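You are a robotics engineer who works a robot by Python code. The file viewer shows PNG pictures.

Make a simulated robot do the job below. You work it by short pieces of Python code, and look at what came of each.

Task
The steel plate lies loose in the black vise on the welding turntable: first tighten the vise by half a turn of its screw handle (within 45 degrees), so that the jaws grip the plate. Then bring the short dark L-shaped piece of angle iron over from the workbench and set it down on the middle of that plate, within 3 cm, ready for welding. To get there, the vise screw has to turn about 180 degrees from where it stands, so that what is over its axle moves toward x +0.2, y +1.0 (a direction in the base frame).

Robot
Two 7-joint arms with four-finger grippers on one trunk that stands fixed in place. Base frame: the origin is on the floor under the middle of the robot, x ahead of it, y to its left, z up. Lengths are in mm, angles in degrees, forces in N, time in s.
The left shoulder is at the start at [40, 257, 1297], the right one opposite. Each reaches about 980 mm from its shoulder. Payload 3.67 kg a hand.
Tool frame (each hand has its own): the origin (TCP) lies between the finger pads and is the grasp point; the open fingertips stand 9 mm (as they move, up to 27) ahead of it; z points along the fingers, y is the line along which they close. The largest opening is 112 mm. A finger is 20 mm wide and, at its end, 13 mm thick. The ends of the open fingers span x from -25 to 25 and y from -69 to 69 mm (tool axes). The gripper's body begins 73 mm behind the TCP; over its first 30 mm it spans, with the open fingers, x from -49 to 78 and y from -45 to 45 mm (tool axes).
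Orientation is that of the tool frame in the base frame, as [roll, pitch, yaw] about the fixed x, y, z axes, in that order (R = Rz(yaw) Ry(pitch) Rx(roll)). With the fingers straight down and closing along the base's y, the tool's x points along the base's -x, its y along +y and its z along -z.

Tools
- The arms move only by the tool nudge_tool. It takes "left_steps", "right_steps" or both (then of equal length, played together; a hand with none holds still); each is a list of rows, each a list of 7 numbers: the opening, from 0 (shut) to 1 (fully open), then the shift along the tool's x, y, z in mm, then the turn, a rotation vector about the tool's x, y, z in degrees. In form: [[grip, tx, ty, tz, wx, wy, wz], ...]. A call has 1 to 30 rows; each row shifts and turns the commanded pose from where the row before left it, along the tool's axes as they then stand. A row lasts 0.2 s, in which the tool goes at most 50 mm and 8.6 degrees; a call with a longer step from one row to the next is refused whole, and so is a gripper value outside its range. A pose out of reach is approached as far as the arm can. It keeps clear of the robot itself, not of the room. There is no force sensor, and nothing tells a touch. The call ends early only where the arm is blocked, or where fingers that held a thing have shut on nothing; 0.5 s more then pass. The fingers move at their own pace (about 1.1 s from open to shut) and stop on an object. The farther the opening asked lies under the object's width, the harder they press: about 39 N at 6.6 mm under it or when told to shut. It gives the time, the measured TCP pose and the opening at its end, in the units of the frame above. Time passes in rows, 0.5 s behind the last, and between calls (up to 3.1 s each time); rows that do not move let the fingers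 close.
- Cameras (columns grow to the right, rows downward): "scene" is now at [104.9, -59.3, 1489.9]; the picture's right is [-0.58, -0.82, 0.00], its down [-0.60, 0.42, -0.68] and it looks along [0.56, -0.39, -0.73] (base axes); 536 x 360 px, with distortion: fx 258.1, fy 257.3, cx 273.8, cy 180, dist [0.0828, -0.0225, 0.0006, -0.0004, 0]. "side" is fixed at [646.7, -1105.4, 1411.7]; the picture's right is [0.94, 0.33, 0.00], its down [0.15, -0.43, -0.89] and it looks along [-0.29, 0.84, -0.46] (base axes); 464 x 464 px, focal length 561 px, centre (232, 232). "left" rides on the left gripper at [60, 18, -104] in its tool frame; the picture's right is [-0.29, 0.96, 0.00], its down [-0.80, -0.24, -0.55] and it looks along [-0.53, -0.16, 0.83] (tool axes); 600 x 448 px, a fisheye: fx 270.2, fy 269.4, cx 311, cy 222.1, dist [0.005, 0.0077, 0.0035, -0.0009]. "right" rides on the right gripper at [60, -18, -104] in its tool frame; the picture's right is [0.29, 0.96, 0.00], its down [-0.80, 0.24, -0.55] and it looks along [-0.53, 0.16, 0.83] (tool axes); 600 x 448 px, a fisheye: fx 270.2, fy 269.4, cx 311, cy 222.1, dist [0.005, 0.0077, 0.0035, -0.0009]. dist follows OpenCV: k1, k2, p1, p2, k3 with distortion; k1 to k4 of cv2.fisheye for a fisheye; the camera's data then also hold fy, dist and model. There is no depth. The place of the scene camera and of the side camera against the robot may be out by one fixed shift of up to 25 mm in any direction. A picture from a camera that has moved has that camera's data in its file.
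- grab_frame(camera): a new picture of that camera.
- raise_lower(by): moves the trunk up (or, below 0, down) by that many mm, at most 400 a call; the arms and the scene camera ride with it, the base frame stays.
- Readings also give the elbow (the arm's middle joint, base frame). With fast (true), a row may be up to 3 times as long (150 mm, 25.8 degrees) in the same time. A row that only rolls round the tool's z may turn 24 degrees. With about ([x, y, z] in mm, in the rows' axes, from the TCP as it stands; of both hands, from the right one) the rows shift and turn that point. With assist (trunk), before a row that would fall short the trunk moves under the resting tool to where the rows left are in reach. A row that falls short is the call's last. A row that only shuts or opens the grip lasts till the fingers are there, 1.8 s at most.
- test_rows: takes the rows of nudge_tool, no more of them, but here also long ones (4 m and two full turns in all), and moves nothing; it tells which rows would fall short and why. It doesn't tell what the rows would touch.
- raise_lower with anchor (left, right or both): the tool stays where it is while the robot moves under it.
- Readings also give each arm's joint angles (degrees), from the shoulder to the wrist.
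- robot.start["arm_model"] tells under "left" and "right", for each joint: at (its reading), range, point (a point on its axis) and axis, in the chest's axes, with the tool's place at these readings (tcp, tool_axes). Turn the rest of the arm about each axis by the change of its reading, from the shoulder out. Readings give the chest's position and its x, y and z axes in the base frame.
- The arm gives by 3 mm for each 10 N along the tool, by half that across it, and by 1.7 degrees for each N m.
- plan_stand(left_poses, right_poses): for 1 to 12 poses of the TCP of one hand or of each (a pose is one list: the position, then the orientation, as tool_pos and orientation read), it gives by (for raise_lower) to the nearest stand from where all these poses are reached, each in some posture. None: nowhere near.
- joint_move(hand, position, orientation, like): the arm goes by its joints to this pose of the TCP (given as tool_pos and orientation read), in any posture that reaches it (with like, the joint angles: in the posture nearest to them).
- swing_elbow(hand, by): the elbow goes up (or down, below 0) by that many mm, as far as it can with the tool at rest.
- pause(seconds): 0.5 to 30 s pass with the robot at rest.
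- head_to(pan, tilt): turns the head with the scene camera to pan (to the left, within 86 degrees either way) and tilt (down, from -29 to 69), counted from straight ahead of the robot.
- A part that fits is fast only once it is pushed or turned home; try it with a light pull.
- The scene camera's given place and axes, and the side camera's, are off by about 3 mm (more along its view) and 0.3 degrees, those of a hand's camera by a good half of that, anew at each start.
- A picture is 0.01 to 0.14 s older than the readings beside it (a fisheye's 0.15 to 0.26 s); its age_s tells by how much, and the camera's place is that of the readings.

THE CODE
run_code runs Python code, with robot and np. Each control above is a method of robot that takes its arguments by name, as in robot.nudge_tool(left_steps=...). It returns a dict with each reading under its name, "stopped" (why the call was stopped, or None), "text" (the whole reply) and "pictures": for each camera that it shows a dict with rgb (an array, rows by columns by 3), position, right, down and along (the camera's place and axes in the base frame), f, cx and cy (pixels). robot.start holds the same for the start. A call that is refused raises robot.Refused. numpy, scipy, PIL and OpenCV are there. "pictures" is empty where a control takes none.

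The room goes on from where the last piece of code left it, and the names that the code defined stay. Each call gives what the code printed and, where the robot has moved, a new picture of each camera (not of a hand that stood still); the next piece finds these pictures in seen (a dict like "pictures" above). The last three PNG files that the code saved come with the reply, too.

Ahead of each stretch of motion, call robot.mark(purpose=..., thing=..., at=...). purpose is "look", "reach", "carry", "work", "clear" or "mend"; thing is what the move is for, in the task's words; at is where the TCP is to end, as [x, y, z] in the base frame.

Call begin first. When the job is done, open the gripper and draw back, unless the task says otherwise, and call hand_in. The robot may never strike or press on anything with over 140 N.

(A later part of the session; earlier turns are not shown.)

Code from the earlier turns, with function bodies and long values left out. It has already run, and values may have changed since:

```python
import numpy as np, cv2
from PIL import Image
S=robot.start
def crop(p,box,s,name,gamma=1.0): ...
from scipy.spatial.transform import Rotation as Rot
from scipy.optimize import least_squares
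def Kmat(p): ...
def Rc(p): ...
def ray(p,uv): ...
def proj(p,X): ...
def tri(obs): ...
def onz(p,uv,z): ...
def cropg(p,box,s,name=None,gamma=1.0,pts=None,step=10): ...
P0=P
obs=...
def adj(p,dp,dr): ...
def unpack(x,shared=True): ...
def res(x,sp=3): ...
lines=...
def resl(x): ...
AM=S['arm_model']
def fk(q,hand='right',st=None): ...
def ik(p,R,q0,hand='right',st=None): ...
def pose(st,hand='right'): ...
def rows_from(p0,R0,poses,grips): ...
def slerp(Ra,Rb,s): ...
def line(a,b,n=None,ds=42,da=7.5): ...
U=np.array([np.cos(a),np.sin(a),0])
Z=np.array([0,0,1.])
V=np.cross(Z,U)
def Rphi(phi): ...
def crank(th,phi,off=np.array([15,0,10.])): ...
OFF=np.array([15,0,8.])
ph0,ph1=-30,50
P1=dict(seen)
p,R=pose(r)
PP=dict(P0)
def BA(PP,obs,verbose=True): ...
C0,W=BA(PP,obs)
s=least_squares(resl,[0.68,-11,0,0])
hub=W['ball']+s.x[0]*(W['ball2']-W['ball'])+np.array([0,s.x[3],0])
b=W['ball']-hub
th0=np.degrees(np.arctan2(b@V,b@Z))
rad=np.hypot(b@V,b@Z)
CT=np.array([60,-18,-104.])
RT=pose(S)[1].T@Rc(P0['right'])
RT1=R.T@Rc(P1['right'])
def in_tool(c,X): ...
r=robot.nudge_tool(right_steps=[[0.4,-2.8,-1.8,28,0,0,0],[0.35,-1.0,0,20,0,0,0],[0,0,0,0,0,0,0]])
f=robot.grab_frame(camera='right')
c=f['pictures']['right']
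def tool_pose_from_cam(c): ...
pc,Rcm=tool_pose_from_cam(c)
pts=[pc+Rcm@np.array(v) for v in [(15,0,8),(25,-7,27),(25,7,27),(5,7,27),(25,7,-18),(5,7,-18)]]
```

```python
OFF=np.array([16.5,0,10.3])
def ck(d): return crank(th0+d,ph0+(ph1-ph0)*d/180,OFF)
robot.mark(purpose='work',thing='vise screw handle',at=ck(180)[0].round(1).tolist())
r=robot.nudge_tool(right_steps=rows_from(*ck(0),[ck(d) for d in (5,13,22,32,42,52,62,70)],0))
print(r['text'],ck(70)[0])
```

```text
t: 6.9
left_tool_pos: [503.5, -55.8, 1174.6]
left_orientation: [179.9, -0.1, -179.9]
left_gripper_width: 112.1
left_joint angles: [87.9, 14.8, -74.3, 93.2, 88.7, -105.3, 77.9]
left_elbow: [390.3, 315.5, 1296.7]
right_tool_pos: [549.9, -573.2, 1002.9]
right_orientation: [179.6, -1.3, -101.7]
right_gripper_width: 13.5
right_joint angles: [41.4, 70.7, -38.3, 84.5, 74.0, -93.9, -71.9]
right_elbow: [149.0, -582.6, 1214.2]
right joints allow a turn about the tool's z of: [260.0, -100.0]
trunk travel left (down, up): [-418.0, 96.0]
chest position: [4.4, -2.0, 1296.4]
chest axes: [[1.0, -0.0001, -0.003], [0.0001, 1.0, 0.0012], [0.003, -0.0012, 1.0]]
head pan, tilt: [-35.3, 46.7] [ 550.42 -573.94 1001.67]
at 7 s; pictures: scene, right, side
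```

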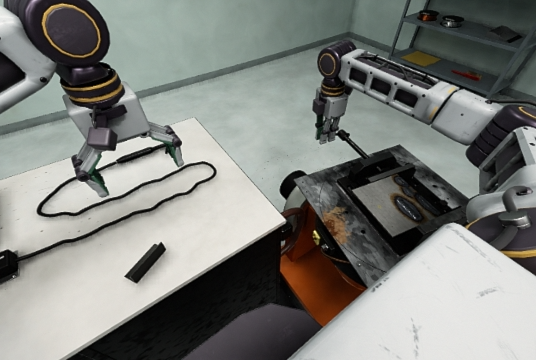

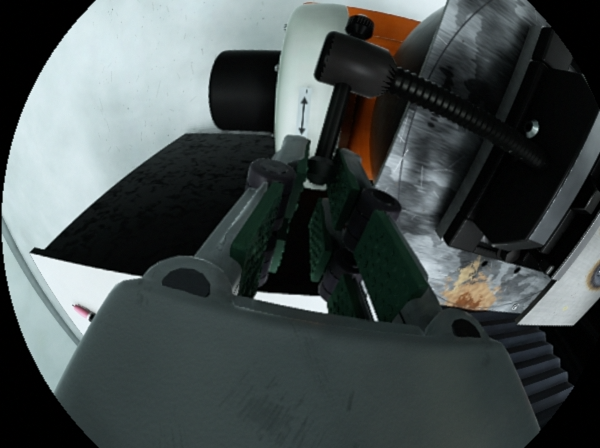

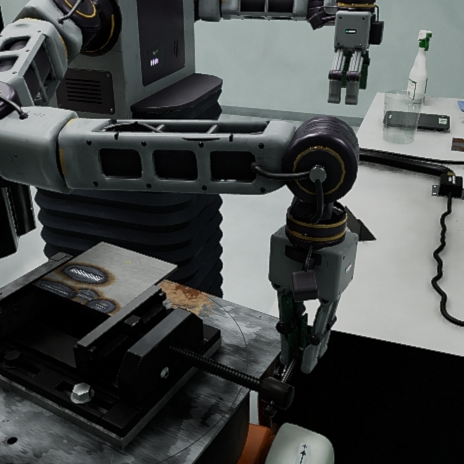

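```python
P3=dict(seen)
robot.mark(purpose='work',thing='vise screw handle',at=ck(180)[0].round(1).tolist())
r=robot.nudge_tool(right_steps=rows_from(*ck(70),[ck(d) for d in (77,87,97,107,117,127,137,147,156,165,173,180)],0))
print(r['text'],ck(180)[0])
```

```text
t: 9.6
left_tool_pos: [504.2, -56.5, 1174.5]
left_orientation: [179.9, -0.1, -179.9]
left_gripper_width: 112.1
left_joint angles: [87.9, 14.9, -74.2, 93.5, 88.7, -105.3, 78.2]
left_elbow: [387.6, 313.8, 1296.6]
right_tool_pos: [538.7, -623.0, 912.3]
right_orientation: [179.8, -49.9, -101.3]
right_gripper_width: 13.5
right_joint angles: [43.9, 59.8, -59.4, 81.6, 27.0, -102.5, -59.9]
right_elbow: [188.9, -545.3, 1163.8]
right joints allow a turn about the tool's z of: [280.0, -120.0]
trunk travel left (down, up): [-418.0, 96.0]
chest position: [6.1, -3.5, 1295.5]
chest axes: [[1.0, 0.0, -0.0048], [0.0, 1.0, 0.0019], [0.0048, -0.0019, 1.0]]
head pan, tilt: [-35.3, 46.7] [ 540.18 -625.38  915.67]
at 10 s; pictures: scene, right, side
```

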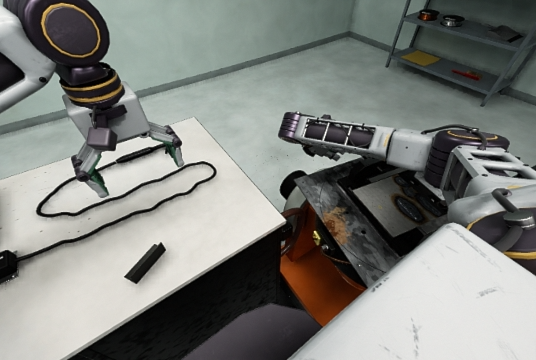

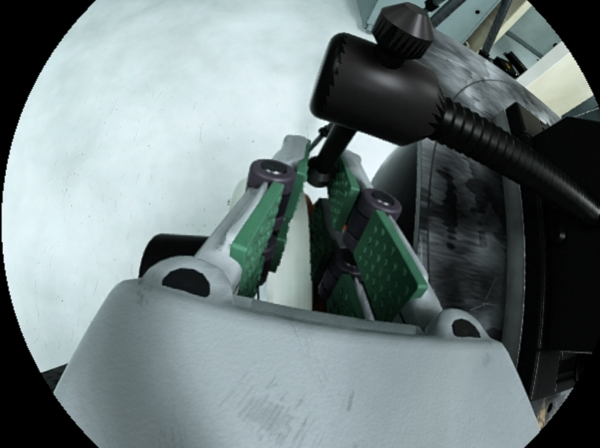

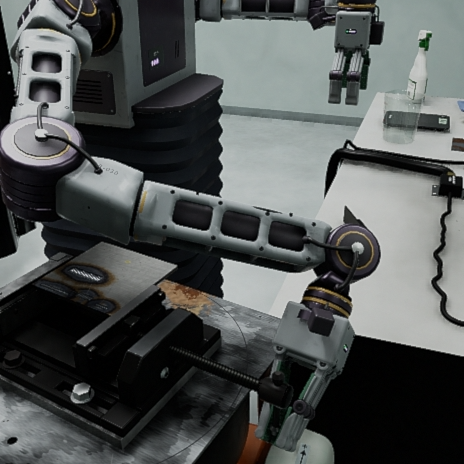

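```python
P4=dict(seen); r4=r
pc,Rcm=tool_pose_from_cam(P4['right']); bnow=pc+Rcm@OFF-hub
print(pc,'turn',np.degrees(np.arctan2(bnow@V,bnow@Z))%360-th0,bnow@U,np.linalg.norm(bnow))
a=cropg(P0['side'],(20,235,200,360),4,None,0.6,step=20); b=cropg(P4['side'],(20,235,200,360),4,None,0.6,step=20)
Image.fromarray(np.hstack([a,b])).save('a.png')
t=np.radians(th0+180); e=np.cos(t)*Z+np.sin(t)*V
cropg(P4['side'],(230,340,340,464),7,'b.png',0.5,pts=proj(C0['side'],[hub+rad*e,hub-24*e,hub]))
# angle iron
top=(W['a_top_p']+W['a_top_m'])/2; bot=(W['a_bot_p']+W['a_bot_m'])/2; out=(W['a_out_p']+W['a_out_m'])/2
L=sum(W['a_%s_p'%k]-W['a_%s_m'%k] for k in('top','bot','out'))/3; L[2]=0; print(top,bot,out,np.linalg.norm(L),np.degrees(np.arctan2(L[1],L[0])))
L/=np.linalg.norm(L); N=np.cross(L,Z)
def Rdown(xang):
    a=np.radians(xang); x=np.array([np.cos(a),np.sin(a),0]); return np.array([x,np.cross(-Z,x),-Z]).T
plate=np.mean([W[k] for k in('pA','pB','pC','pD')],0); print('plate',plate)
xa=np.degrees(np.arctan2(-L[1],-L[0])); print(xa)
cur=pose(r)
w1=(cur[0]+45*V+10*Z,cur[1]); w2=(np.array([570,-470,1010.]),Rphi(25)); w3=(np.r_[top[:2],960],Rdown(xa)); w4=(np.r_[top[:2],890],Rdown(xa))
w5=(np.array([480,-150,1100.]),Rdown(xa-8)); w6=(np.r_[plate[:2],1100],Rdown(-101.25)); w7=(np.r_[plate[:2],1040],Rdown(-101.25))
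q=np.array(r['right_joint angles']); ws=[cur,w1,w2,w3,w4,w5,w6,w7]
for A,B in zip(ws[:-1],ws[1:]):
    for p_,R_ in line(A,B,ds=70):
        q,e=ik(p_,R_,q); print(p_.round(),q.round(),round(e,1),fk(q)[2][3].round(),fk(q)[2][5].round())
    print()
```

```text
[ 537.63 -623.    912.22] turn 178.02392642373718 -3.0459533916809747 57.58531184024407
[529.73  23.76 889.82] [528.3   23.21 850.76] [562.2   41.53 852.53] 98.58096893017525 118.35044000050723
plate [ 253.92 -519.95  999.77]
-61.64955999949277
[ 547. -579.  922.] [  46.   56.  -60.   82.   26. -107.  -59.] 0.0 [ 209. -532. 1154.] [ 581. -413. 1065.]

[ 553. -552.  944.] [  46.   56.  -57.   86.   31. -109.  -59.] 0.0 [ 209. -534. 1160.] [ 584. -402. 1104.]
[ 559. -524.  966.] [  47.   56.  -53.   89.   37. -110.  -59.] 0.0 [ 211. -535. 1164.] [ 585. -392. 1142.]
[ 564. -497.  988.] [  48.   56.  -50.   91.   42. -111.  -58.] 0.0 [ 215. -534. 1167.] [ 587. -385. 1177.]
[ 570. -470. 1010.] [  49.   55.  -47.   92.   47. -113.  -57.] 0.0 [ 220. -531. 1168.] [ 588. -378. 1211.]

[ 565. -408. 1004.] [  48.   52.  -47.   97.   48. -114.  -56.] 0.0 [ 230. -518. 1155.] [ 577. -326. 1209.]
[ 560. -347.  998.] [  48.   48.  -48.  100.   50. -114.  -54.] 0.0 [ 243. -500. 1142.] [ 568. -275. 1207.]
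[ 555. -285.  991.] [  48.   43.  -49.  101.   50. -115.  -53.] 0.0 [ 257. -477. 1128.] [ 559. -225. 1204.]
[ 550. -223.  985.] [  48.   37.  -51.  102.   51. -114.  -53.] 0.0 [ 273. -450. 1115.] [ 551. -175. 1201.]
[ 545. -161.  979.] [  48.   32.  -53.  101.   51. -113.  -53.] 0.0 [ 287. -418. 1104.] [ 544. -125. 1197.]
[ 540. -100.  972.] [  49.   25.  -55.   99.   50. -112.  -54.] 0.0 [ 301. -383. 1096.] [ 538.  -75. 1193.]
[535. -38. 966.] [  50.   19.  -57.   95.   50. -109.  -55.] 0.0 [ 312. -346. 1090.] [ 533.  -26. 1187.]
[530.  24. 960.] [  51.   12.  -59.   90.   50. -106.  -57.] 0.0 [ 321. -305. 1089.] [ 530.   24. 1182.]

[530.  24. 890.] [ 47.  13. -62.  86.  47. -99. -59.] 0.0 [ 306. -306. 1070.] [ 530.   24. 1112.]

[517. -20. 942.] [  47.   19.  -58.   97.   50. -106.  -56.] 0.0 [ 301. -346. 1077.] [ 517.  -20. 1164.]
[505. -63. 995.] [  47.   25.  -53.  105.   55. -111.  -54.] 0.0 [ 296. -380. 1088.] [ 505.  -63. 1217.]
[ 492. -107. 1048.] [  50.   31.  -50.  112.   63. -115.  -50.] 0.0 [ 294. -419. 1114.] [ 492. -107. 1269.]
[ 480. -150. 1100.] [  57.   40.  -50.  116.   74. -115.  -47.] 0.0 [ 291. -465. 1161.] [ 480. -150. 1321.]

[ 448. -203. 1100.] [  53.   50.  -46.  124.   78. -114.  -44.] 0.0 [ 245. -513. 1168.] [ 448. -203. 1322.]
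[ 415. -256. 1100.] [  47.   63.  -40.  130.   82. -109.  -43.] 0.0 [ 188. -560. 1194.] [ 415. -256. 1322.]
[ 383. -309. 1100.] [  43.   80.  -37.  135.   89. -100.  -45.] 0.0 [ 115. -599. 1254.] [ 383. -309. 1322.]
[ 351. -361. 1100.] [ 45.  99. -42. 139.  96. -87. -50.] 0.0 [  35. -607. 1337.] [ 351. -361. 1322.]
[ 319. -414. 1100.] [ 49. 114. -50. 140. 101. -79. -57.] 0.0 [ -36. -589. 1391.] [ 319. -414. 1322.]
[ 286. -467. 1100.] [ 53. 125. -58. 139. 104. -75. -65.] 0.0 [ -91. -561. 1419.] [ 286. -467. 1322.]
[ 254. -520. 1100.] [ 55. 133. -64. 137. 105. -73. -72.] 0.0 [-131. -534. 1433.] [ 254. -520. 1322.]

[ 254. -520. 1040.] [ 52. 129. -72. 137.  98. -65. -69.] 0.0 [-109. -548. 1428.] [ 254. -520. 1262.]
at 10 s; pictures: a.png, b.png
```

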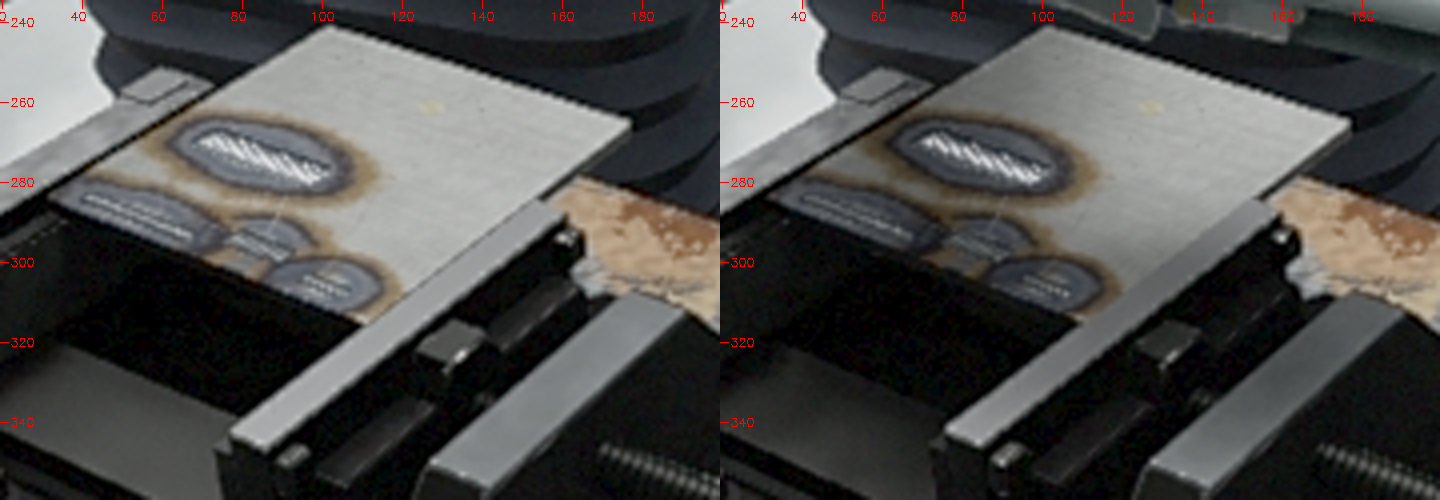

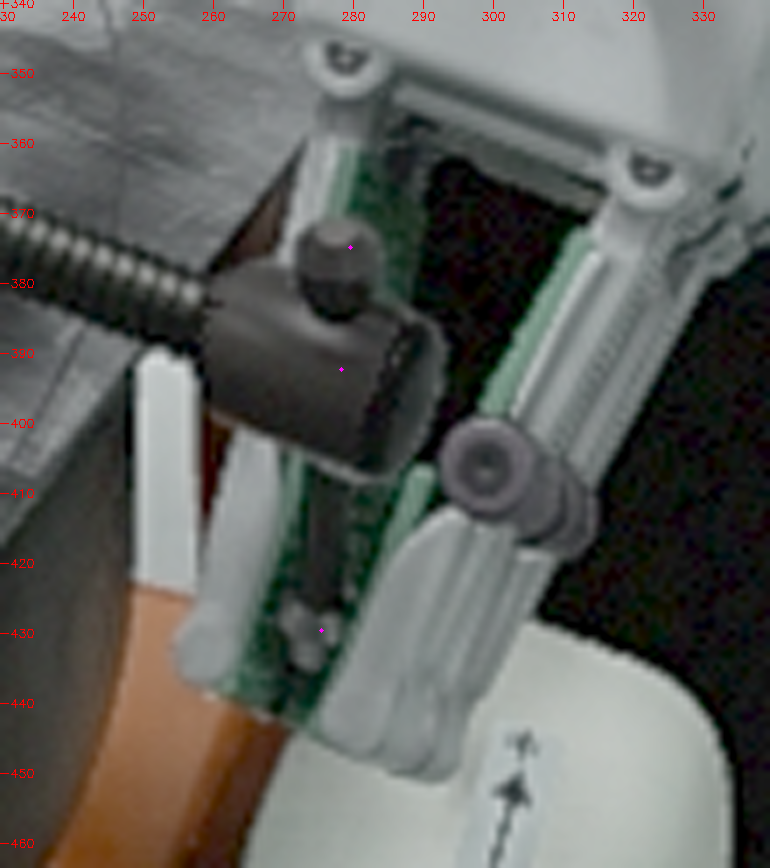

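```python
for n,uv in [('glass',(400,138)),('bottle',(417,103)),('box',(450,197))]: print(n,onz(C0['side'],uv,851))
for uv in [(512,290),(585,283),(530,200)]: print('welder',[onz(C0['left'],uv,z).round() for z in (851,950,1050)])
cropg(P3['side'],(0,0,140,290),4,'a.png',0.4,step=20)
cropg(P1['right'],(440,150,600,448),4,'b.png',0.4,step=20)
cropg(P0['left'],(440,0,600,448),2.6,'c.png',0.6,step=20)
o,d=ray(C0['side'],(15,255))
for t in (800,900,1000,1100,1200,1400,1700,2000,2500,3000): print((o+t*d).round(),proj(P1['right'],o+t*d)[0].round(),proj(C0['scene'],o+t*d)[0].round())
```

```text
glass [581.64 728.15 851.  ]
bottle [ 610.89 1202.85  851.  ]
box [734.85 285.4  851.  ]
welder [array([1130.,  396.,  851.]), array([971., 295., 950.]), array([ 811.,  194., 1050.])]
welder [array([1302.,  830.,  851.]), array([1103.,  629.,  950.]), array([ 903.,  426., 1050.])]
welder [array([803., 379., 851.]), array([720., 282., 950.]), array([ 637.,  185., 1050.])]
[ 157. -580. 1045.] [606. 263.] [460. 205.]
[  96. -516.  998.] [585. 253.] [460. 254.]
[  36. -451.  952.] [570. 246.] [462. 307.]
[ -25. -386.  906.] [560. 242.] [464. 368.]
[ -85. -322.  859.] [552. 239.] [466. 437.]
[-206. -192.  767.] [541. 234.] [463. 590.]
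[-388.    2.  627.] [530. 230.] [329. 399.]
[-570.  196.  488.] [524. 227.] [-1003. -8207.]
[-872.  519.  256.] [517. 224.] [  -82731. -1502576.]
[-1175.   842.    24.] [513. 223.] [-2.04e+09 -1.44e+12]
at 10 s; pictures: a.png, b.png, c.png
```

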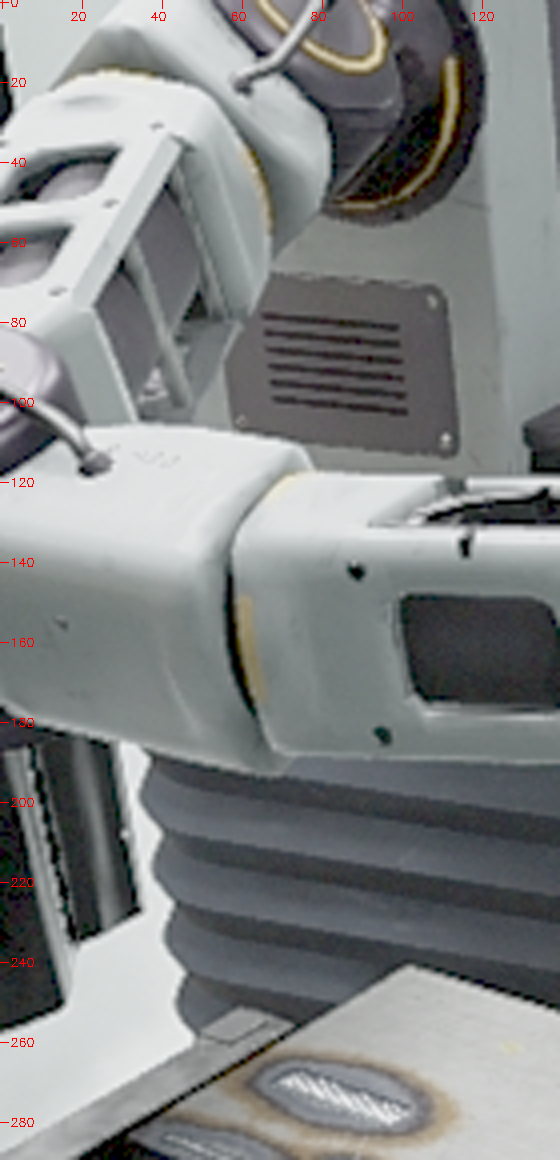

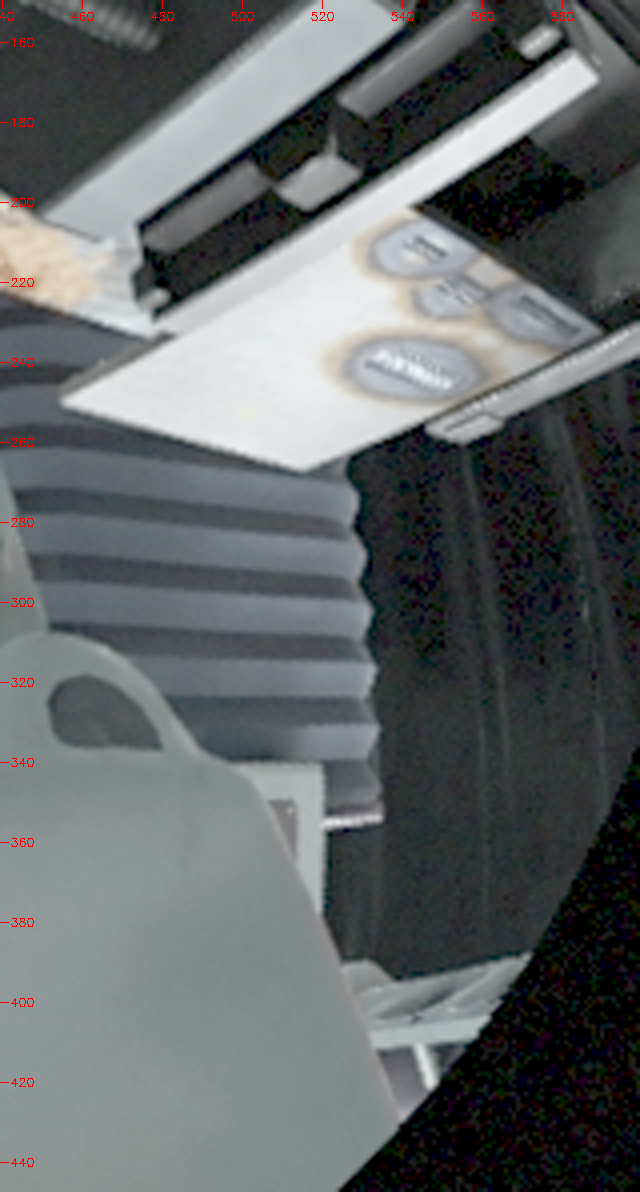

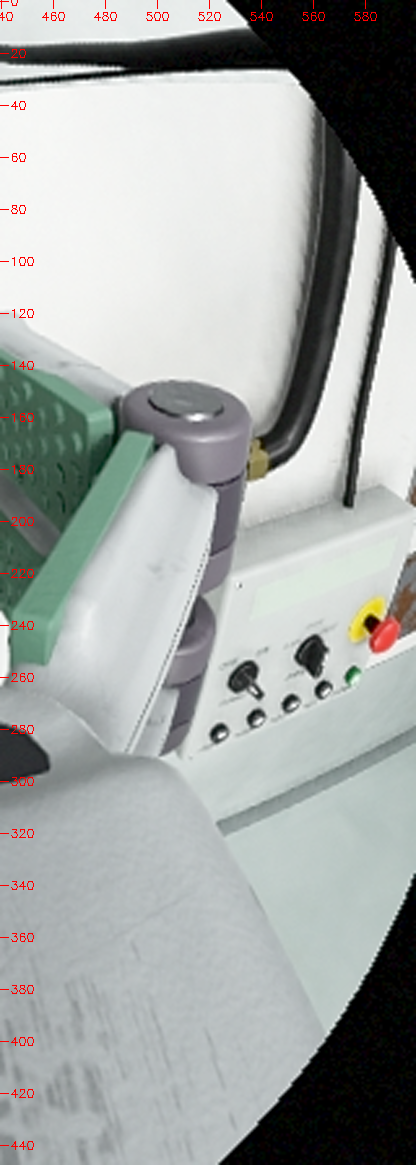

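```python
print('curtain hem',[[onz(C0['side'],uv,z).round() for uv in [(34,227),(0,258)]] for z in (250,450)])
from scipy.interpolate import PchipInterpolator
from scipy.spatial.transform import Slerp
def flow(ws,ds=44,da=7.5,ease=(0.45,0.8)):
    Pn=np.array([w[0] for w in ws]); Rs=Rot.from_matrix([w[1] for w in ws])
    s=np.r_[0,np.cumsum(np.linalg.norm(np.diff(Pn,axis=0),axis=1))]
    f=PchipInterpolator(s,Pn); sl=Slerp(s,Rs); ss=np.linspace(0,s[-1],800); rr=sl(ss)
    c=np.r_[0,np.cumsum(np.maximum(np.linalg.norm(np.diff(f(ss),axis=0),axis=1)/ds,np.degrees((rr[:-1].inv()*rr[1:]).magnitude())/da))]
    n=max(int(np.ceil(c[-1]-2*sum(ease))),0); w=np.r_[ease,np.ones(n),ease[::-1]]
    t=np.clip(np.interp(np.cumsum(w)/w.sum()*c[-1],c,ss),0,s[-1])
    return [(f(x),sl(x).as_matrix()) for x in t]
cur=ck(180); Rg=Rdown(xa)
ws=[cur,(cur[0]+48*V+10*Z,cur[1]),(np.array([566,-480,1000.]),Rphi(25)),(np.array([545,-200,1005.]),slerp(Rphi(25),Rg,0.65)),(np.r_[top[:2],958],Rg)]
path=flow(ws)
rr=[[0.35,0,0,0,0,0,0]]+rows_from(*cur,path,0.35)
lp=pose(r,'left'); lpath=flow([lp,(lp[0]+np.array([-25,345,10.]),lp[1])],ds=36)
lr=rows_from(*lp,lpath,1.0); lr=[[1.0,0,0,0,0,0,0]]+lr; lr+=[[1.0,0,0,0,0,0,0]]*(len(rr)-len(lr))
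print(len(rr),len(lpath)); print(np.array([p_ for p_,_ in path]).round())
print(robot.test_rows(left_steps=lr,right_steps=rr)['text'])
```

```text
curtain hem [[array([-966.,  771.,  250.]), array([-923.,  486.,  250.])], [array([-690.,  450.,  450.]), array([-654.,  215.,  450.])]]
19 12
[[ 544. -607.  918.]
 [ 550. -575.  927.]
 [ 557. -546.  949.]
 [ 562. -518.  978.]
 [ 566. -490.  998.]
 [ 565. -451. 1001.]
 [ 563. -408. 1003.]
 [ 560. -365. 1004.]
 [ 556. -323. 1004.]
 [ 552. -280. 1005.]
 [ 548. -237. 1005.]
 [ 545. -195. 1005.]
 [ 542. -152. 1002.]
 [ 539. -110.  995.]
 [ 536.  -68.  985.]
 [ 533.  -27.  974.]
 [ 531.    5.  964.]
 [ 530.   24.  958.]]
every row is in reach
at 10 s; pictures: scene, side
```

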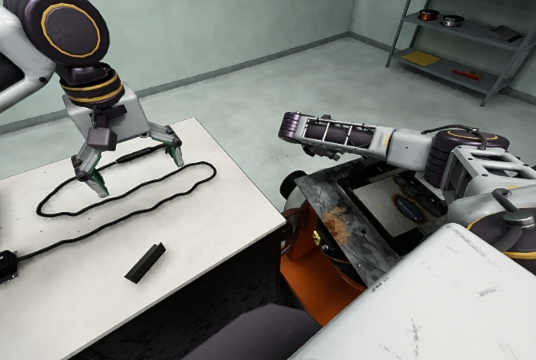

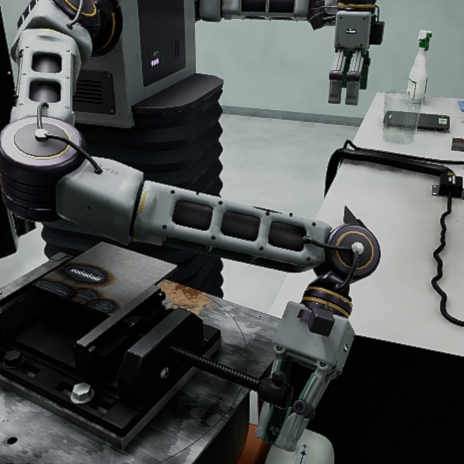

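```python
def frames(q,hand='right',st=None):
    st=st or S; m=AM[hand]; R=np.eye(3); t=np.zeros(3); out=[]
    Cx=np.array(st['chest axes']).T; c=np.array(st['chest position'])
    for i in range(7):
        p=np.array(m['point'][i]); a=np.array(m['axis'][i]); a=a/np.linalg.norm(a)
        out.append((Cx@(R@p+t)+c,Cx@R@a))
        Ri=Rot.from_rotvec(a*np.radians(q[i]-m['at'][i])).as_matrix(); t=R@(p-Ri@p)+t; R=R@Ri
    return out
def ring(c,a,rad,n=24):
    e1=np.cross(a,[0.3,0.5,0.8]); e1/=np.linalg.norm(e1); e2=np.cross(a,e1)
    return np.array([c+rad*(np.cos(t)*e1+np.sin(t)*e2) for t in np.linspace(0,2*np.pi,n,endpoint=False)])
def hull(q):
    F=frames(q); c,a=F[3]; c5,a5=F[4]; a5=a5*np.sign(a5@(F[5][0]-c5))
    return np.vstack([ring(c+h*a,a,53) for h in(-52,52)]+[ring(c5+h*a5,a5,rr_) for h,rr_ in((-70,58),(-10,58),(80,48),(180,48))])
cropg(P4['side'],(0,0,400,330),3.2,'a.png',0.6,pts=proj(C0['side'],hull(r4['right_joint angles'])),step=20)
def clear_vise(q):
    H=hull(q)-plate; d=np.c_[np.maximum(np.abs(H@U-20)-135,0),np.maximum(np.abs(H@V+35)-108,0),np.maximum(H[:,2],0)]
    return np.linalg.norm(d,axis=1).min()
def sim(path,q,show=True):
    q=np.array(q,float); m=1e9
    for p_,R_ in path:
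        q,e=ik(p_,R_,q); m=min(m,clear_vise(q))
        if show: print(p_.round(),q.round(),round(e,1),fk(q)[2][3].round(),round(clear_vise(q)))
    return q,m
print('check',sim([ck(d) for d in range(80,181,10)],[41.4,70.7,-38.3,84.5,74.0,-93.9,-71.9],False),r4['right_joint angles'])
print('low',sim(path,r4['right_joint angles'],False))
ws2=[cur,(cur[0]+48*V+10*Z,cur[1]),(np.array([566,-490,1020.]),Rphi(25)),(np.array([555,-230,1090.]),slerp(Rphi(0),Rg,0.6)),(np.array([535,-30,1050.]),Rg),(np.r_[top[:2],958],Rg)]
print(sim(flow(ws2),r4['right_joint angles']))
```

```text
check (array([  44.9 ,   59.07,  -60.17,   79.81,   26.86, -101.64,  -60.71]), np.float64(57.42238682858476)) [43.9, 59.8, -59.4, 81.6, 27.0, -102.5, -59.9]
low (array([  50.91,   12.68,  -59.79,   90.32,   50.35, -105.93,  -56.96]), np.float64(41.954353566516296))
[ 544. -607.  918.] [  45.   58.  -60.   81.   26. -104.  -60.] 0.0 [ 201. -539. 1159.] 56
[ 550. -576.  927.] [  46.   56.  -60.   83.   26. -107.  -59.] 0.0 [ 210. -532. 1156.] 59
[ 556. -549.  950.] [  47.   56.  -56.   86.   33. -108.  -59.] 0.0 [ 210. -535. 1162.] 82
[ 562. -525.  983.] [  48.   57.  -52.   89.   39. -110.  -60.] 0.0 [ 210. -539. 1170.] 102
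[ 566. -501. 1013.] [  49.   57.  -47.   92.   45. -112.  -60.] 0.0 [ 212. -540. 1176.] 108
[ 566. -466. 1032.] [  49.   57.  -45.   95.   50. -113.  -60.] 0.0 [ 215. -538. 1176.] 108
[ 565. -427. 1048.] [  50.   55.  -43.   97.   54. -115.  -60.] 0.0 [ 223. -532. 1174.] 105
[ 563. -387. 1062.] [  52.   54.  -45.  100.   59. -115.  -59.] 0.0 [ 233. -527. 1177.] 108
[ 562. -347. 1074.] [  54.   52.  -46.  101.   63. -115.  -57.] 0.0 [ 245. -519. 1178.] 109
[ 559. -306. 1083.] [  55.   49.  -46.  103.   65. -115.  -57.] 0.0 [ 257. -507. 1175.] 104
[ 557. -264. 1088.] [  56.   46.  -45.  103.   68. -115.  -56.] 0.0 [ 269. -492. 1168.] 97
[ 554. -222. 1090.] [  56.   42.  -45.  104.   69. -114.  -56.] 0.0 [ 282. -474. 1161.] 89
[ 551. -179. 1087.] [  57.   37.  -48.  104.   68. -114.  -55.] 0.0 [ 299. -451. 1156.] 84
[ 547. -138. 1082.] [  58.   33.  -50.  103.   66. -114.  -54.] 0.0 [ 313. -426. 1151.] 80
[ 542.  -97. 1073.] [  59.   28.  -53.  101.   65. -114.  -53.] 0.0 [ 326. -399. 1146.] 85
[ 538.  -56. 1061.] [  59.   24.  -56.   99.   63. -113.  -54.] 0.0 [ 335. -372. 1142.] 98
[ 534.  -19. 1042.] [  59.   19.  -59.   97.   61. -111.  -55.] 0.0 [ 341. -347. 1137.] 113
[ 532.    4. 1007.] [  57.   17.  -62.   94.   59. -107.  -54.] 0.0 [ 339. -331. 1125.] 117
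[530.  18. 976.] [  56.   15.  -64.   92.   57. -104.  -54.] 0.0 [ 335. -323. 1115.] 118
[530.  24. 958.] [  55.   15.  -65.   90.   55. -103.  -54.] 0.0 [ 332. -318. 1109.] 118
(array([  55.01,   14.78,  -64.73,   90.32,   55.44, -102.74,  -54.47]), np.float64(56.04086285634446))
at 10 s; pictures: a.png
```

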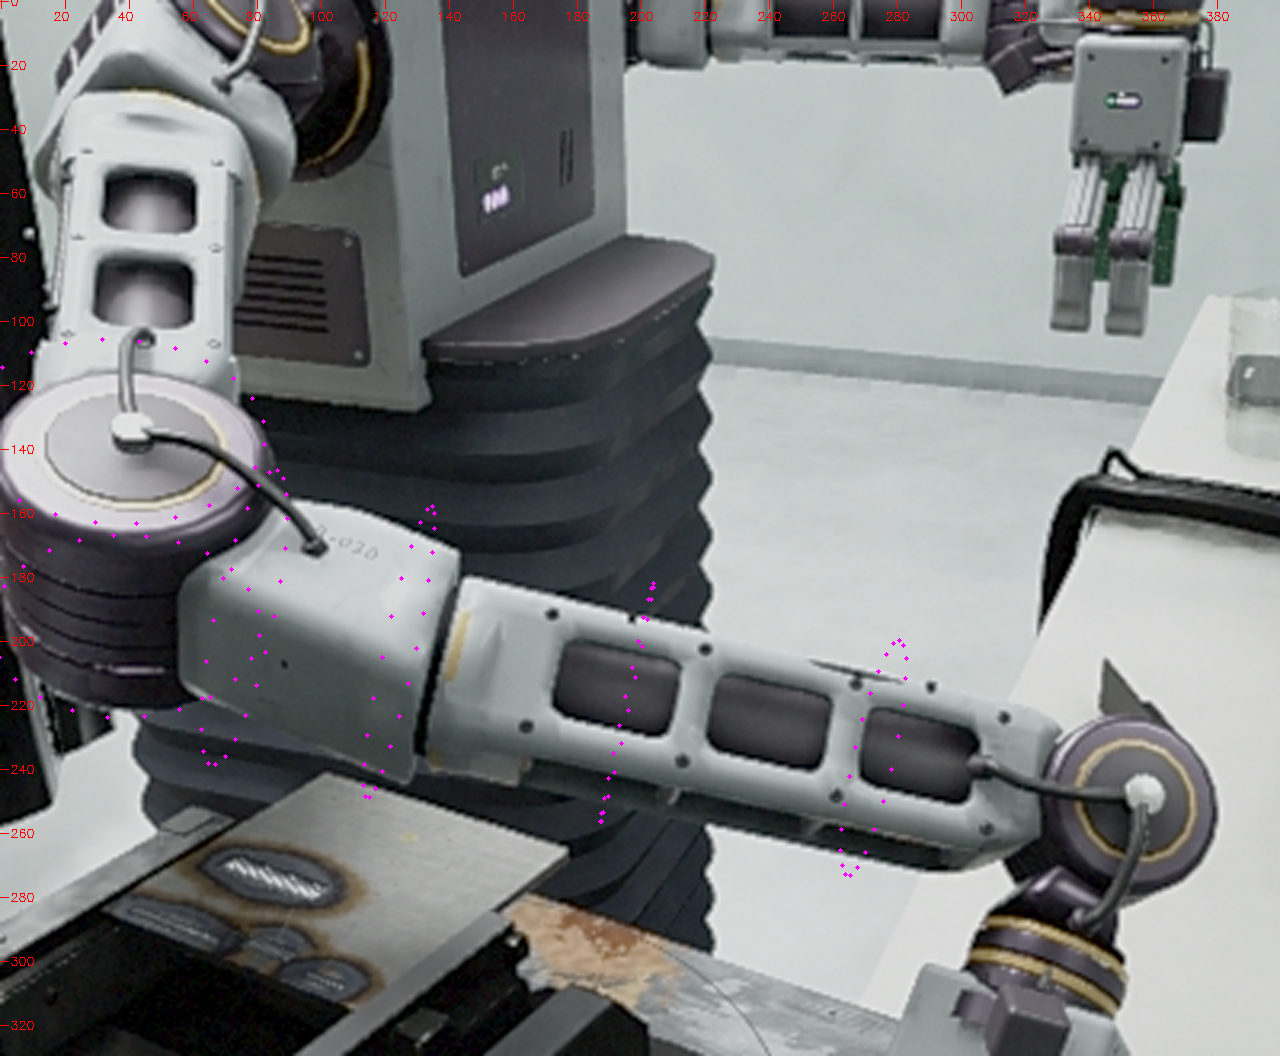

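```python
pa=flow(ws2[:3],ease=(0.5,)); pb=flow(ws2[2:],ease=(0.55,))
robot.mark(purpose='clear',thing='vise screw handle',at=pa[-1][0].round(1).tolist())
r=robot.nudge_tool(right_steps=[[0.35,0,0,0,0,0,0]]+rows_from(*cur,pa,0.35))
print(r['stopped'],r['right_tool_pos'],r['right_orientation'],r['right_elbow'],r['right_joint angles'],clear_vise(r['right_joint angles']))
if not r['stopped'] and clear_vise(r['right_joint angles'])>80 and np.linalg.norm(pose(r)[0]-pa[-1][0])<8:
    rr=rows_from(*pa[-1],pb,0.35); lr=rows_from(*lp,lpath,1.0); lr+=[[1.0,0,0,0,0,0,0]]*(len(rr)-len(lr))
    t=robot.test_rows(left_steps=lr,right_steps=rr)['text']; print(t)
    if t.startswith('every row'):
        robot.mark(purpose='reach',thing='angle iron',at=[round(top[0],1),round(top[1],1),890])
        r=robot.nudge_tool(left_steps=lr,right_steps=rr); cmd=pb[-1]; print(r['text'],cmd[0])
```

```text
None [564.8, -489.3, 1016.1] [-180.0, -25.0, -101.1] [207.4, -544.3, 1177.9] [48.6, 58.5, -46.3, 94.1, 48.7, -111.9, -58.0] 111.85459577854328
every row is in reach
t: 16.1
left_tool_pos: [479.3, 291.9, 1184.4]
left_orientation: [180.0, -0.1, -179.9]
left_gripper_width: 112.1
left_joint angles: [90.5, 67.4, -74.4, 117.1, 97.4, -104.1, 50.7]
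left_elbow: [205.5, 568.3, 1307.7]
right_tool_pos: [534.5, 25.6, 958.1]
right_orientation: [-179.9, -0.1, -61.8]
right_gripper_width: 38.4
right_joint angles: [65.3, 18.4, -76.6, 90.8, 66.3, -94.8, -49.7]
right_elbow: [357.6, -337.9, 1161.5]
left joints allow a turn about the tool's z of: [220.0, -120.0]
right joints allow a turn about the tool's z of: [240.0, -120.0]
trunk travel left (down, up): [-418.0, 96.0]
chest position: [5.6, 1.2, 1297.7]
chest axes: [[1.0, 0.0, -0.0045], [0.0, 1.0, -0.0013], [0.0045, 0.0013, 1.0]]
head pan, tilt: [-35.3, 46.7] [529.73  23.76 958.  ]
at 16 s; pictures: scene, right, left, side
```

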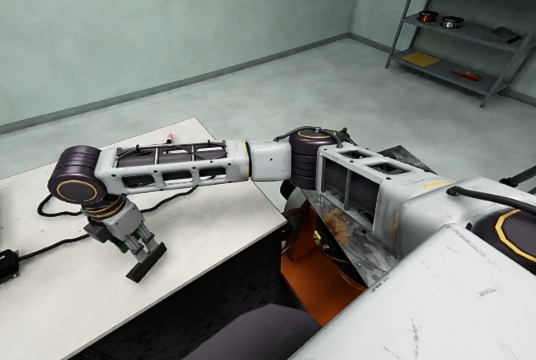

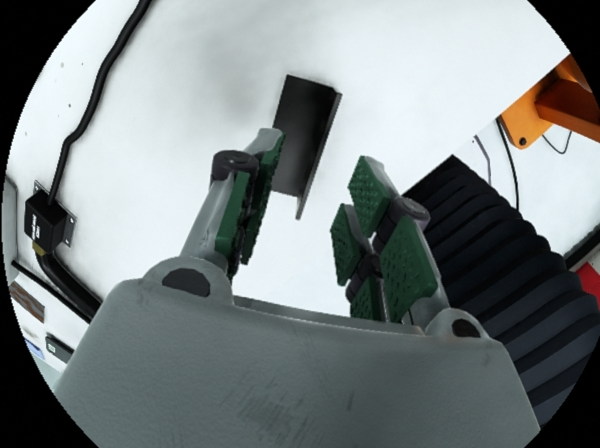

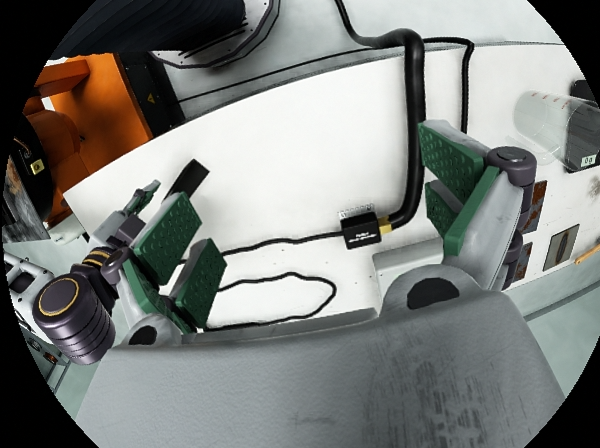

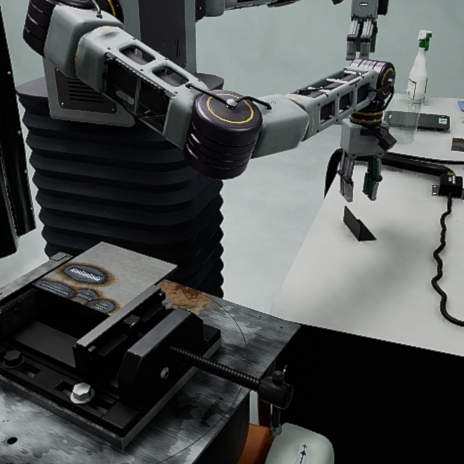

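```python
P5=dict(seen); r5=r
ak=[k for k in W if k.startswith('a_')]
pts=proj(P5['right'],[W[k] for k in ak]); print(dict(zip(ak,pts.round(1).tolist())))
print(tool_pose_from_cam(P5['right'])[0])
cropg(P5['right'],(250,60,380,235),6,'a.png',0.5,pts=pts)
cropg(P5['side'],(230,340,340,464),7,'b.png',0.5)
```

```text
{'a_top_p': [296.9, 216.8], 'a_bot_p': [300.2, 194.6], 'a_out_p': [257.4, 184.3], 'a_top_m': [338.8, 90.5], 'a_bot_m': [335.6, 85.8], 'a_out_m': [286.8, 72.0]}
[533.21  25.18 959.39]
at 16 s; pictures: a.png, b.png
```

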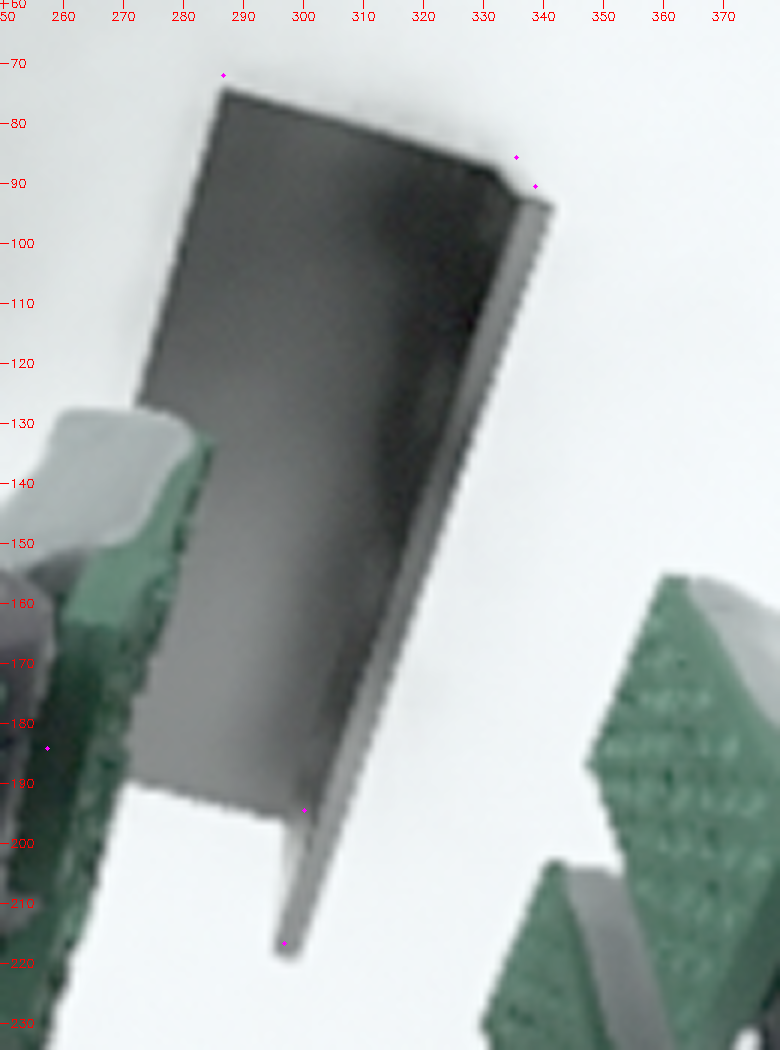

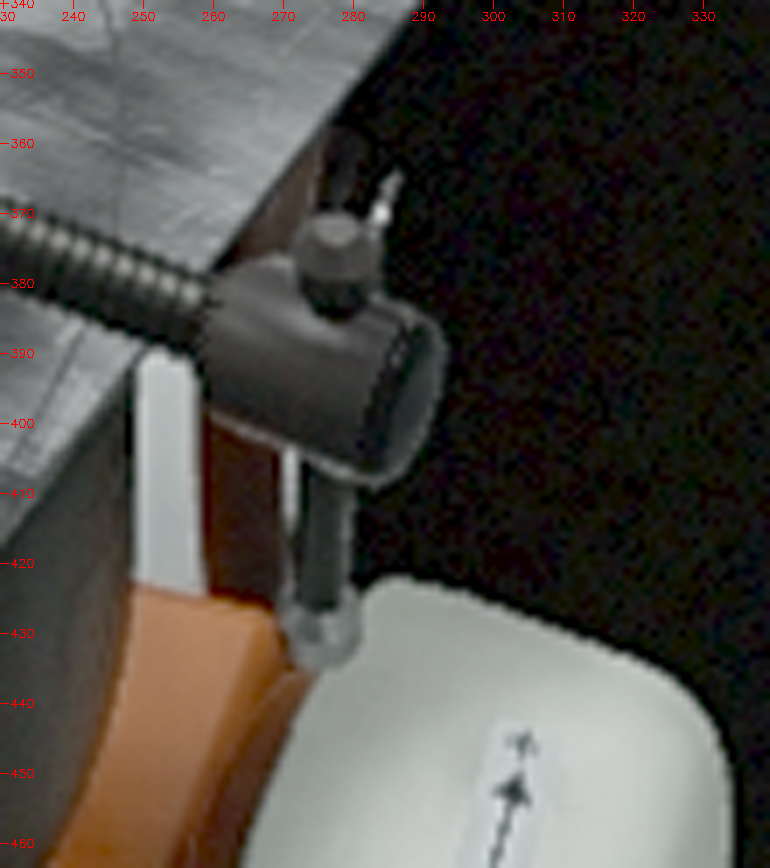

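```python
PP['right5']=P5['right']
obs['a_top_m']['right5']=(338.8,92.8); obs['a_top_p']['right5']=(297.2,219.3); obs['a_out_m']['right5']=(286.5,74)
C0,W=BA(PP,obs,False)
c=C0['right5']; A=in_tool(c,W['a_top_m']); B=in_tool(c,W['a_top_p']); m=(A+B)/2
bz=np.mean([in_tool(c,W[k])[2] for k in('a_bot_m','a_bot_p')])
yaw=np.degrees(np.arctan2((A-B)[1],(A-B)[0])); print(A,B,m,yaw,bz,{k:W[k] for k in ak})
dz=bz-12-26.5
assert abs(m[0])<8 and abs(m[1])<9 and abs(yaw)<4 and 62<dz<76
robot.mark(purpose='reach',thing='angle iron',at=[round(top[0],1),round(top[1],1),890])
r=robot.nudge_tool(right_steps=[[0.33,m[0]*.6,m[1]*.6,dz*.3,0,0,yaw*.6],[0.3,m[0]*.4,m[1]*.4,dz*.45,0,0,yaw*.4],[0.27,0,0,dz*.25,0,0,0],[0,0,0,0,0,0,0]])
print(r['text'])
```

```text
21.165481803245466 [-3.75  4.69  4.72]
scene [ 0.9  -2.72  1.17  0.04  0.11 -0.06]
right [-0.49  0.75  3.26  0.13 -0.03  0.05]
left [-0.03  0.16 -1.42  0.18  0.02  0.05]
side [-1.32  3.24 -0.65 -0.15 -0.09 -0.04]
right1 [ 0.13 -0.47 -1.56 -0.01 -0.12  0.08]
right5 [ 0.44 -0.52 -0.35 -0.04 -0.03 -0.02]
[47.28  3.88 68.22] [-50.76   4.44  68.83] [-1.74  4.16 68.53] -0.324773562756898 107.72264985237591 {'a_top_p': array([505.72,  67.07, 890.09]), 'a_bot_p': array([504.24,  66.93, 851.46]), 'a_out_p': array([538.5 ,  85.46, 852.57]), 'a_top_m': array([552.7 , -18.98, 890.84]), 'a_bot_m': array([551.45, -19.83, 851.07]), 'a_out_m': array([585.02,  -1.59, 853.46])}
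t: 17.8
left_tool_pos: [479.4, 291.9, 1184.2]
left_orientation: [180.0, -0.1, -179.9]
left_gripper_width: 112.1
left_joint angles: [90.6, 67.4, -74.4, 117.0, 97.5, -104.2, 50.6]
left_elbow: [204.6, 566.2, 1309.3]
right_tool_pos: [527.0, 23.3, 888.0]
right_orientation: [-179.9, 0.1, -61.2]
right_gripper_width: 3.9
right_joint angles: [61.5, 18.4, -80.9, 88.1, 62.9, -88.3, -50.9]
right_elbow: [344.7, -336.7, 1136.4]
right joints allow a turn about the tool's z of: [250.0, -120.0]
trunk travel left (down, up): [-418.0, 96.0]
chest position: [5.3, 1.9, 1296.0]
chest axes: [[1.0, 0.0, -0.0045], [0.0, 1.0, -0.0014], [0.0045, 0.0014, 1.0]]
head pan, tilt: [-35.3, 46.7]
at 18 s; pictures: scene, right, side
```

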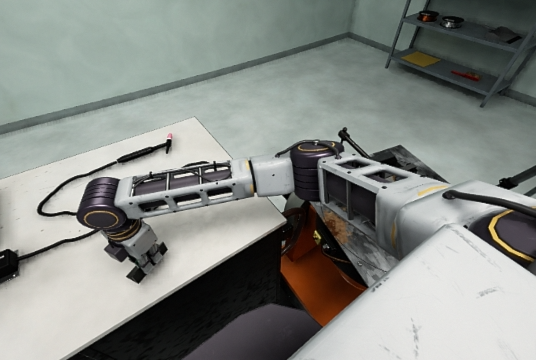

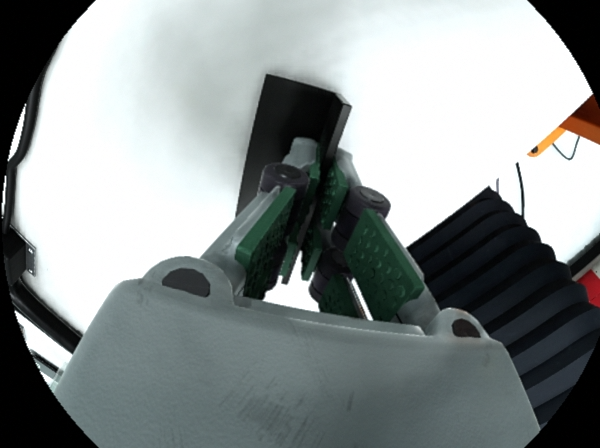

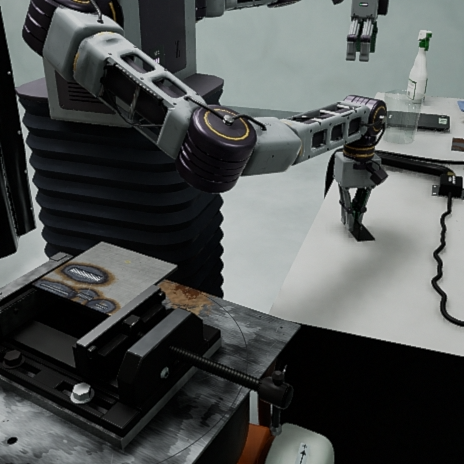

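```python
P6=dict(seen); r6=r
plate=np.mean([W[k] for k in('pA','pB','pC','pD')],0)
cur=tool_pose_from_cam(P6['right']); cur=((cur[0]+pose(r)[0])/2,Rdown(-61.6)); print(cur[0],plate)
Rp=Rdown(-101.25); place=plate-Rp@np.array([0,-13,38.]); print(place)
ws=[cur,(cur[0]+[-2,-8,70],cur[1]),(np.array([475,-140,1080.]),Rdown(-73)),(np.array([335,-390,1110.]),Rdown(-93)),(place+[0,0,32],Rp)]
path=flow(ws,ds=40); rr=rows_from(*cur,path,0)
q,mc=sim(path+[(place,Rp)],r['right_joint angles'])
t=robot.test_rows(right_steps=rr+[[0,0,0,32,0,0,0]])['text']; print(t,mc,len(rr))
if t.startswith('every row') and mc>60:
    robot.mark(purpose='carry',thing='angle iron',at=place.round(1).tolist())
    r=robot.nudge_tool(right_steps=rr); print(r['text'])
```

```text
[526.27  23.47 887.92] [ 253.7  -519.74  999.84]
[ 240.95 -517.2  1037.84]
[526.  23. 906.] [ 62.  18. -80.  88.  64. -90. -51.] 0.0 [ 348. -336. 1143.] 117
[525.  19. 937.] [ 64.  19. -79.  91.  66. -93. -50.] 0.0 [ 351. -342. 1154.] 122
[523.   9. 975.] [ 66.  21. -76.  94.  68. -96. -48.] 0.0 [ 354. -353. 1167.] 126
[ 516.  -14. 1007.] [ 67.  25. -74.  99.  71. -99. -45.] 0.0 [ 350. -376. 1178.] 124
[ 507.  -44. 1032.] [  68.   29.  -72.  104.   73. -101.  -43.] 0.0 [ 342. -402. 1186.] 123
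[ 497.  -76. 1053.] [  68.   34.  -69.  109.   75. -103.  -42.] 0.0 [ 329. -431. 1194.] 128
[ 486. -110. 1070.] [  68.   40.  -67.  113.   78. -104.  -41.] 0.0 [ 312. -460. 1202.] 136
[ 473. -146. 1081.] [  68.   46.  -65.  117.   80. -104.  -40.] 0.0 [ 290. -490. 1209.] 143
[ 457. -181. 1089.] [  67.   53.  -63.  122.   82. -104.  -39.] 0.0 [ 262. -519. 1217.] 152
[ 439. -216. 1095.] [  65.   60.  -61.  126.   85. -103.  -39.] 0.0 [ 230. -546. 1228.] 165
[ 421. -251. 1100.] [  64.   67.  -59.  129.   87. -102.  -39.] 0.0 [ 192. -571. 1243.] 181
[ 401. -285. 1104.] [ 63.  76. -57. 133.  90. -99. -40.] 0.0 [ 149. -591. 1262.] 202
[ 380. -319. 1107.] [ 63.  85. -57. 135.  93. -96. -42.] 0.0 [ 102. -604. 1285.] 231
[ 359. -353. 1109.] [ 63.  94. -58. 138.  95. -92. -46.] 0.0 [  52. -609. 1311.] 259
[ 338. -386. 1110.] [ 64. 103. -59. 139.  97. -89. -50.] 0.0 [   2. -606. 1334.] 279
[ 315. -419. 1107.] [ 65. 111. -62. 140.  99. -86. -55.] 0.0 [ -44. -595. 1353.] 288
[ 293. -451. 1099.] [ 65. 119. -66. 140.  99. -82. -60.] 0.0 [ -84. -580. 1368.] 286
[ 270. -481. 1087.] [ 66. 125. -70. 140.  98. -79. -65.] 0.0 [-116. -562. 1380.] 279
[ 251. -504. 1076.] [ 66. 129. -74. 139.  98. -77. -68.] 0.0 [-137. -549. 1387.] 273
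[ 241. -517. 1070.] [ 66. 131. -76. 139.  97. -75. -70.] 0.0 [-147. -541. 1390.] 269
[ 241. -517. 1038.] [ 64. 130. -80. 138.  93. -71. -69.] 0.0 [-137. -548. 1390.] 245
every row is in reach 117.40882480992728 20
t: 22.9
left_tool_pos: [479.5, 290.2, 1185.5]
left_orientation: [179.9, -0.1, -179.9]
left_gripper_width: 112.1
left_joint angles: [90.4, 67.2, -74.5, 116.6, 97.3, -104.0, 50.4]
left_elbow: [204.7, 566.4, 1308.0]
right_tool_pos: [244.7, -516.4, 1070.1]
right_orientation: [179.8, 0.0, -101.0]
right_gripper_width: 3.9
right_joint angles: [65.6, 131.2, -75.7, 138.6, 97.3, -75.3, -70.5]
right_elbow: [-147.8, -542.9, 1388.3]
right joints allow a turn about the tool's z of: [240.0, -100.0]
trunk travel left (down, up): [-418.0, 96.0]
chest position: [3.9, -0.7, 1296.8]
chest axes: [[1.0, -0.0001, -0.0025], [0.0001, 1.0, 0.0007], [0.0025, -0.0007, 1.0]]
head pan, tilt: [-35.3, 46.7]
at 23 s; pictures: scene, right, side
```

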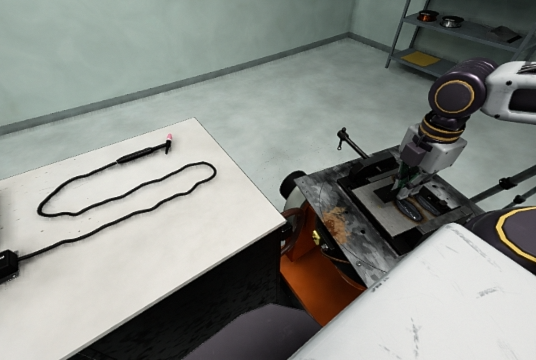

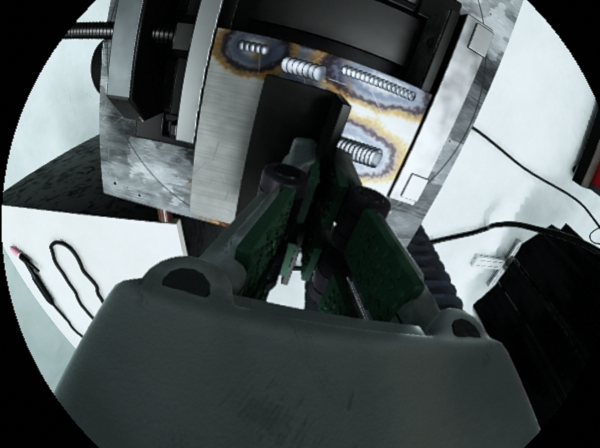

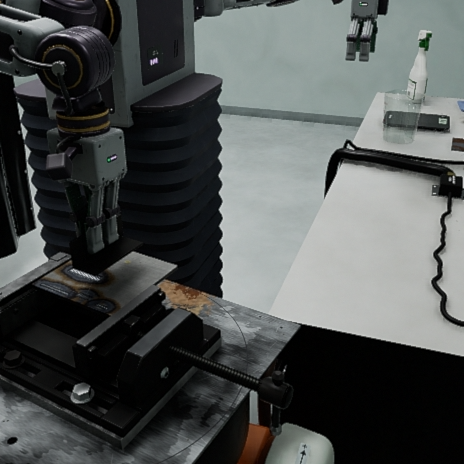

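```python
P7=dict(seen); r7=r
pc,Rcm=tool_pose_from_cam(P7['right']); print(pc)
iron=np.array([(x,y,z) for x in(49,-49) for y,z in[(0,-1.5),(2,38),(-37,38)]],float)
I=pc+iron@Rcm.T; pl=[W[k] for k in('pA','pB','pC','pD')]
print(proj(P7['right'],pl+[W['d1'],W['d2'],W['T1']]))
cropg(P7['right'],(170,10,460,240),4.5,'a.png',0.7,pts=proj(P7['right'],np.vstack([I,pl])),step=20)
cropg(P7['side'],(20,215,190,325),8,'b.png',0.45,pts=proj(C0['side'],np.vstack([I,pl])))
cropg(P7['scene'],(335,150,455,250),9,'c.png',0.5,pts=proj(C0['scene'],np.vstack([I,pl])))
```

```text
[ 244.25 -517.39 1069.61]
[[356.34 253.77]
 [187.91 212.89]
 [217.52  23.43]
 [431.08  91.73]
 [113.07 182.97]
 [137.65 195.05]
 [102.27 192.88]]
at 23 s; pictures: a.png, b.png, c.png
```

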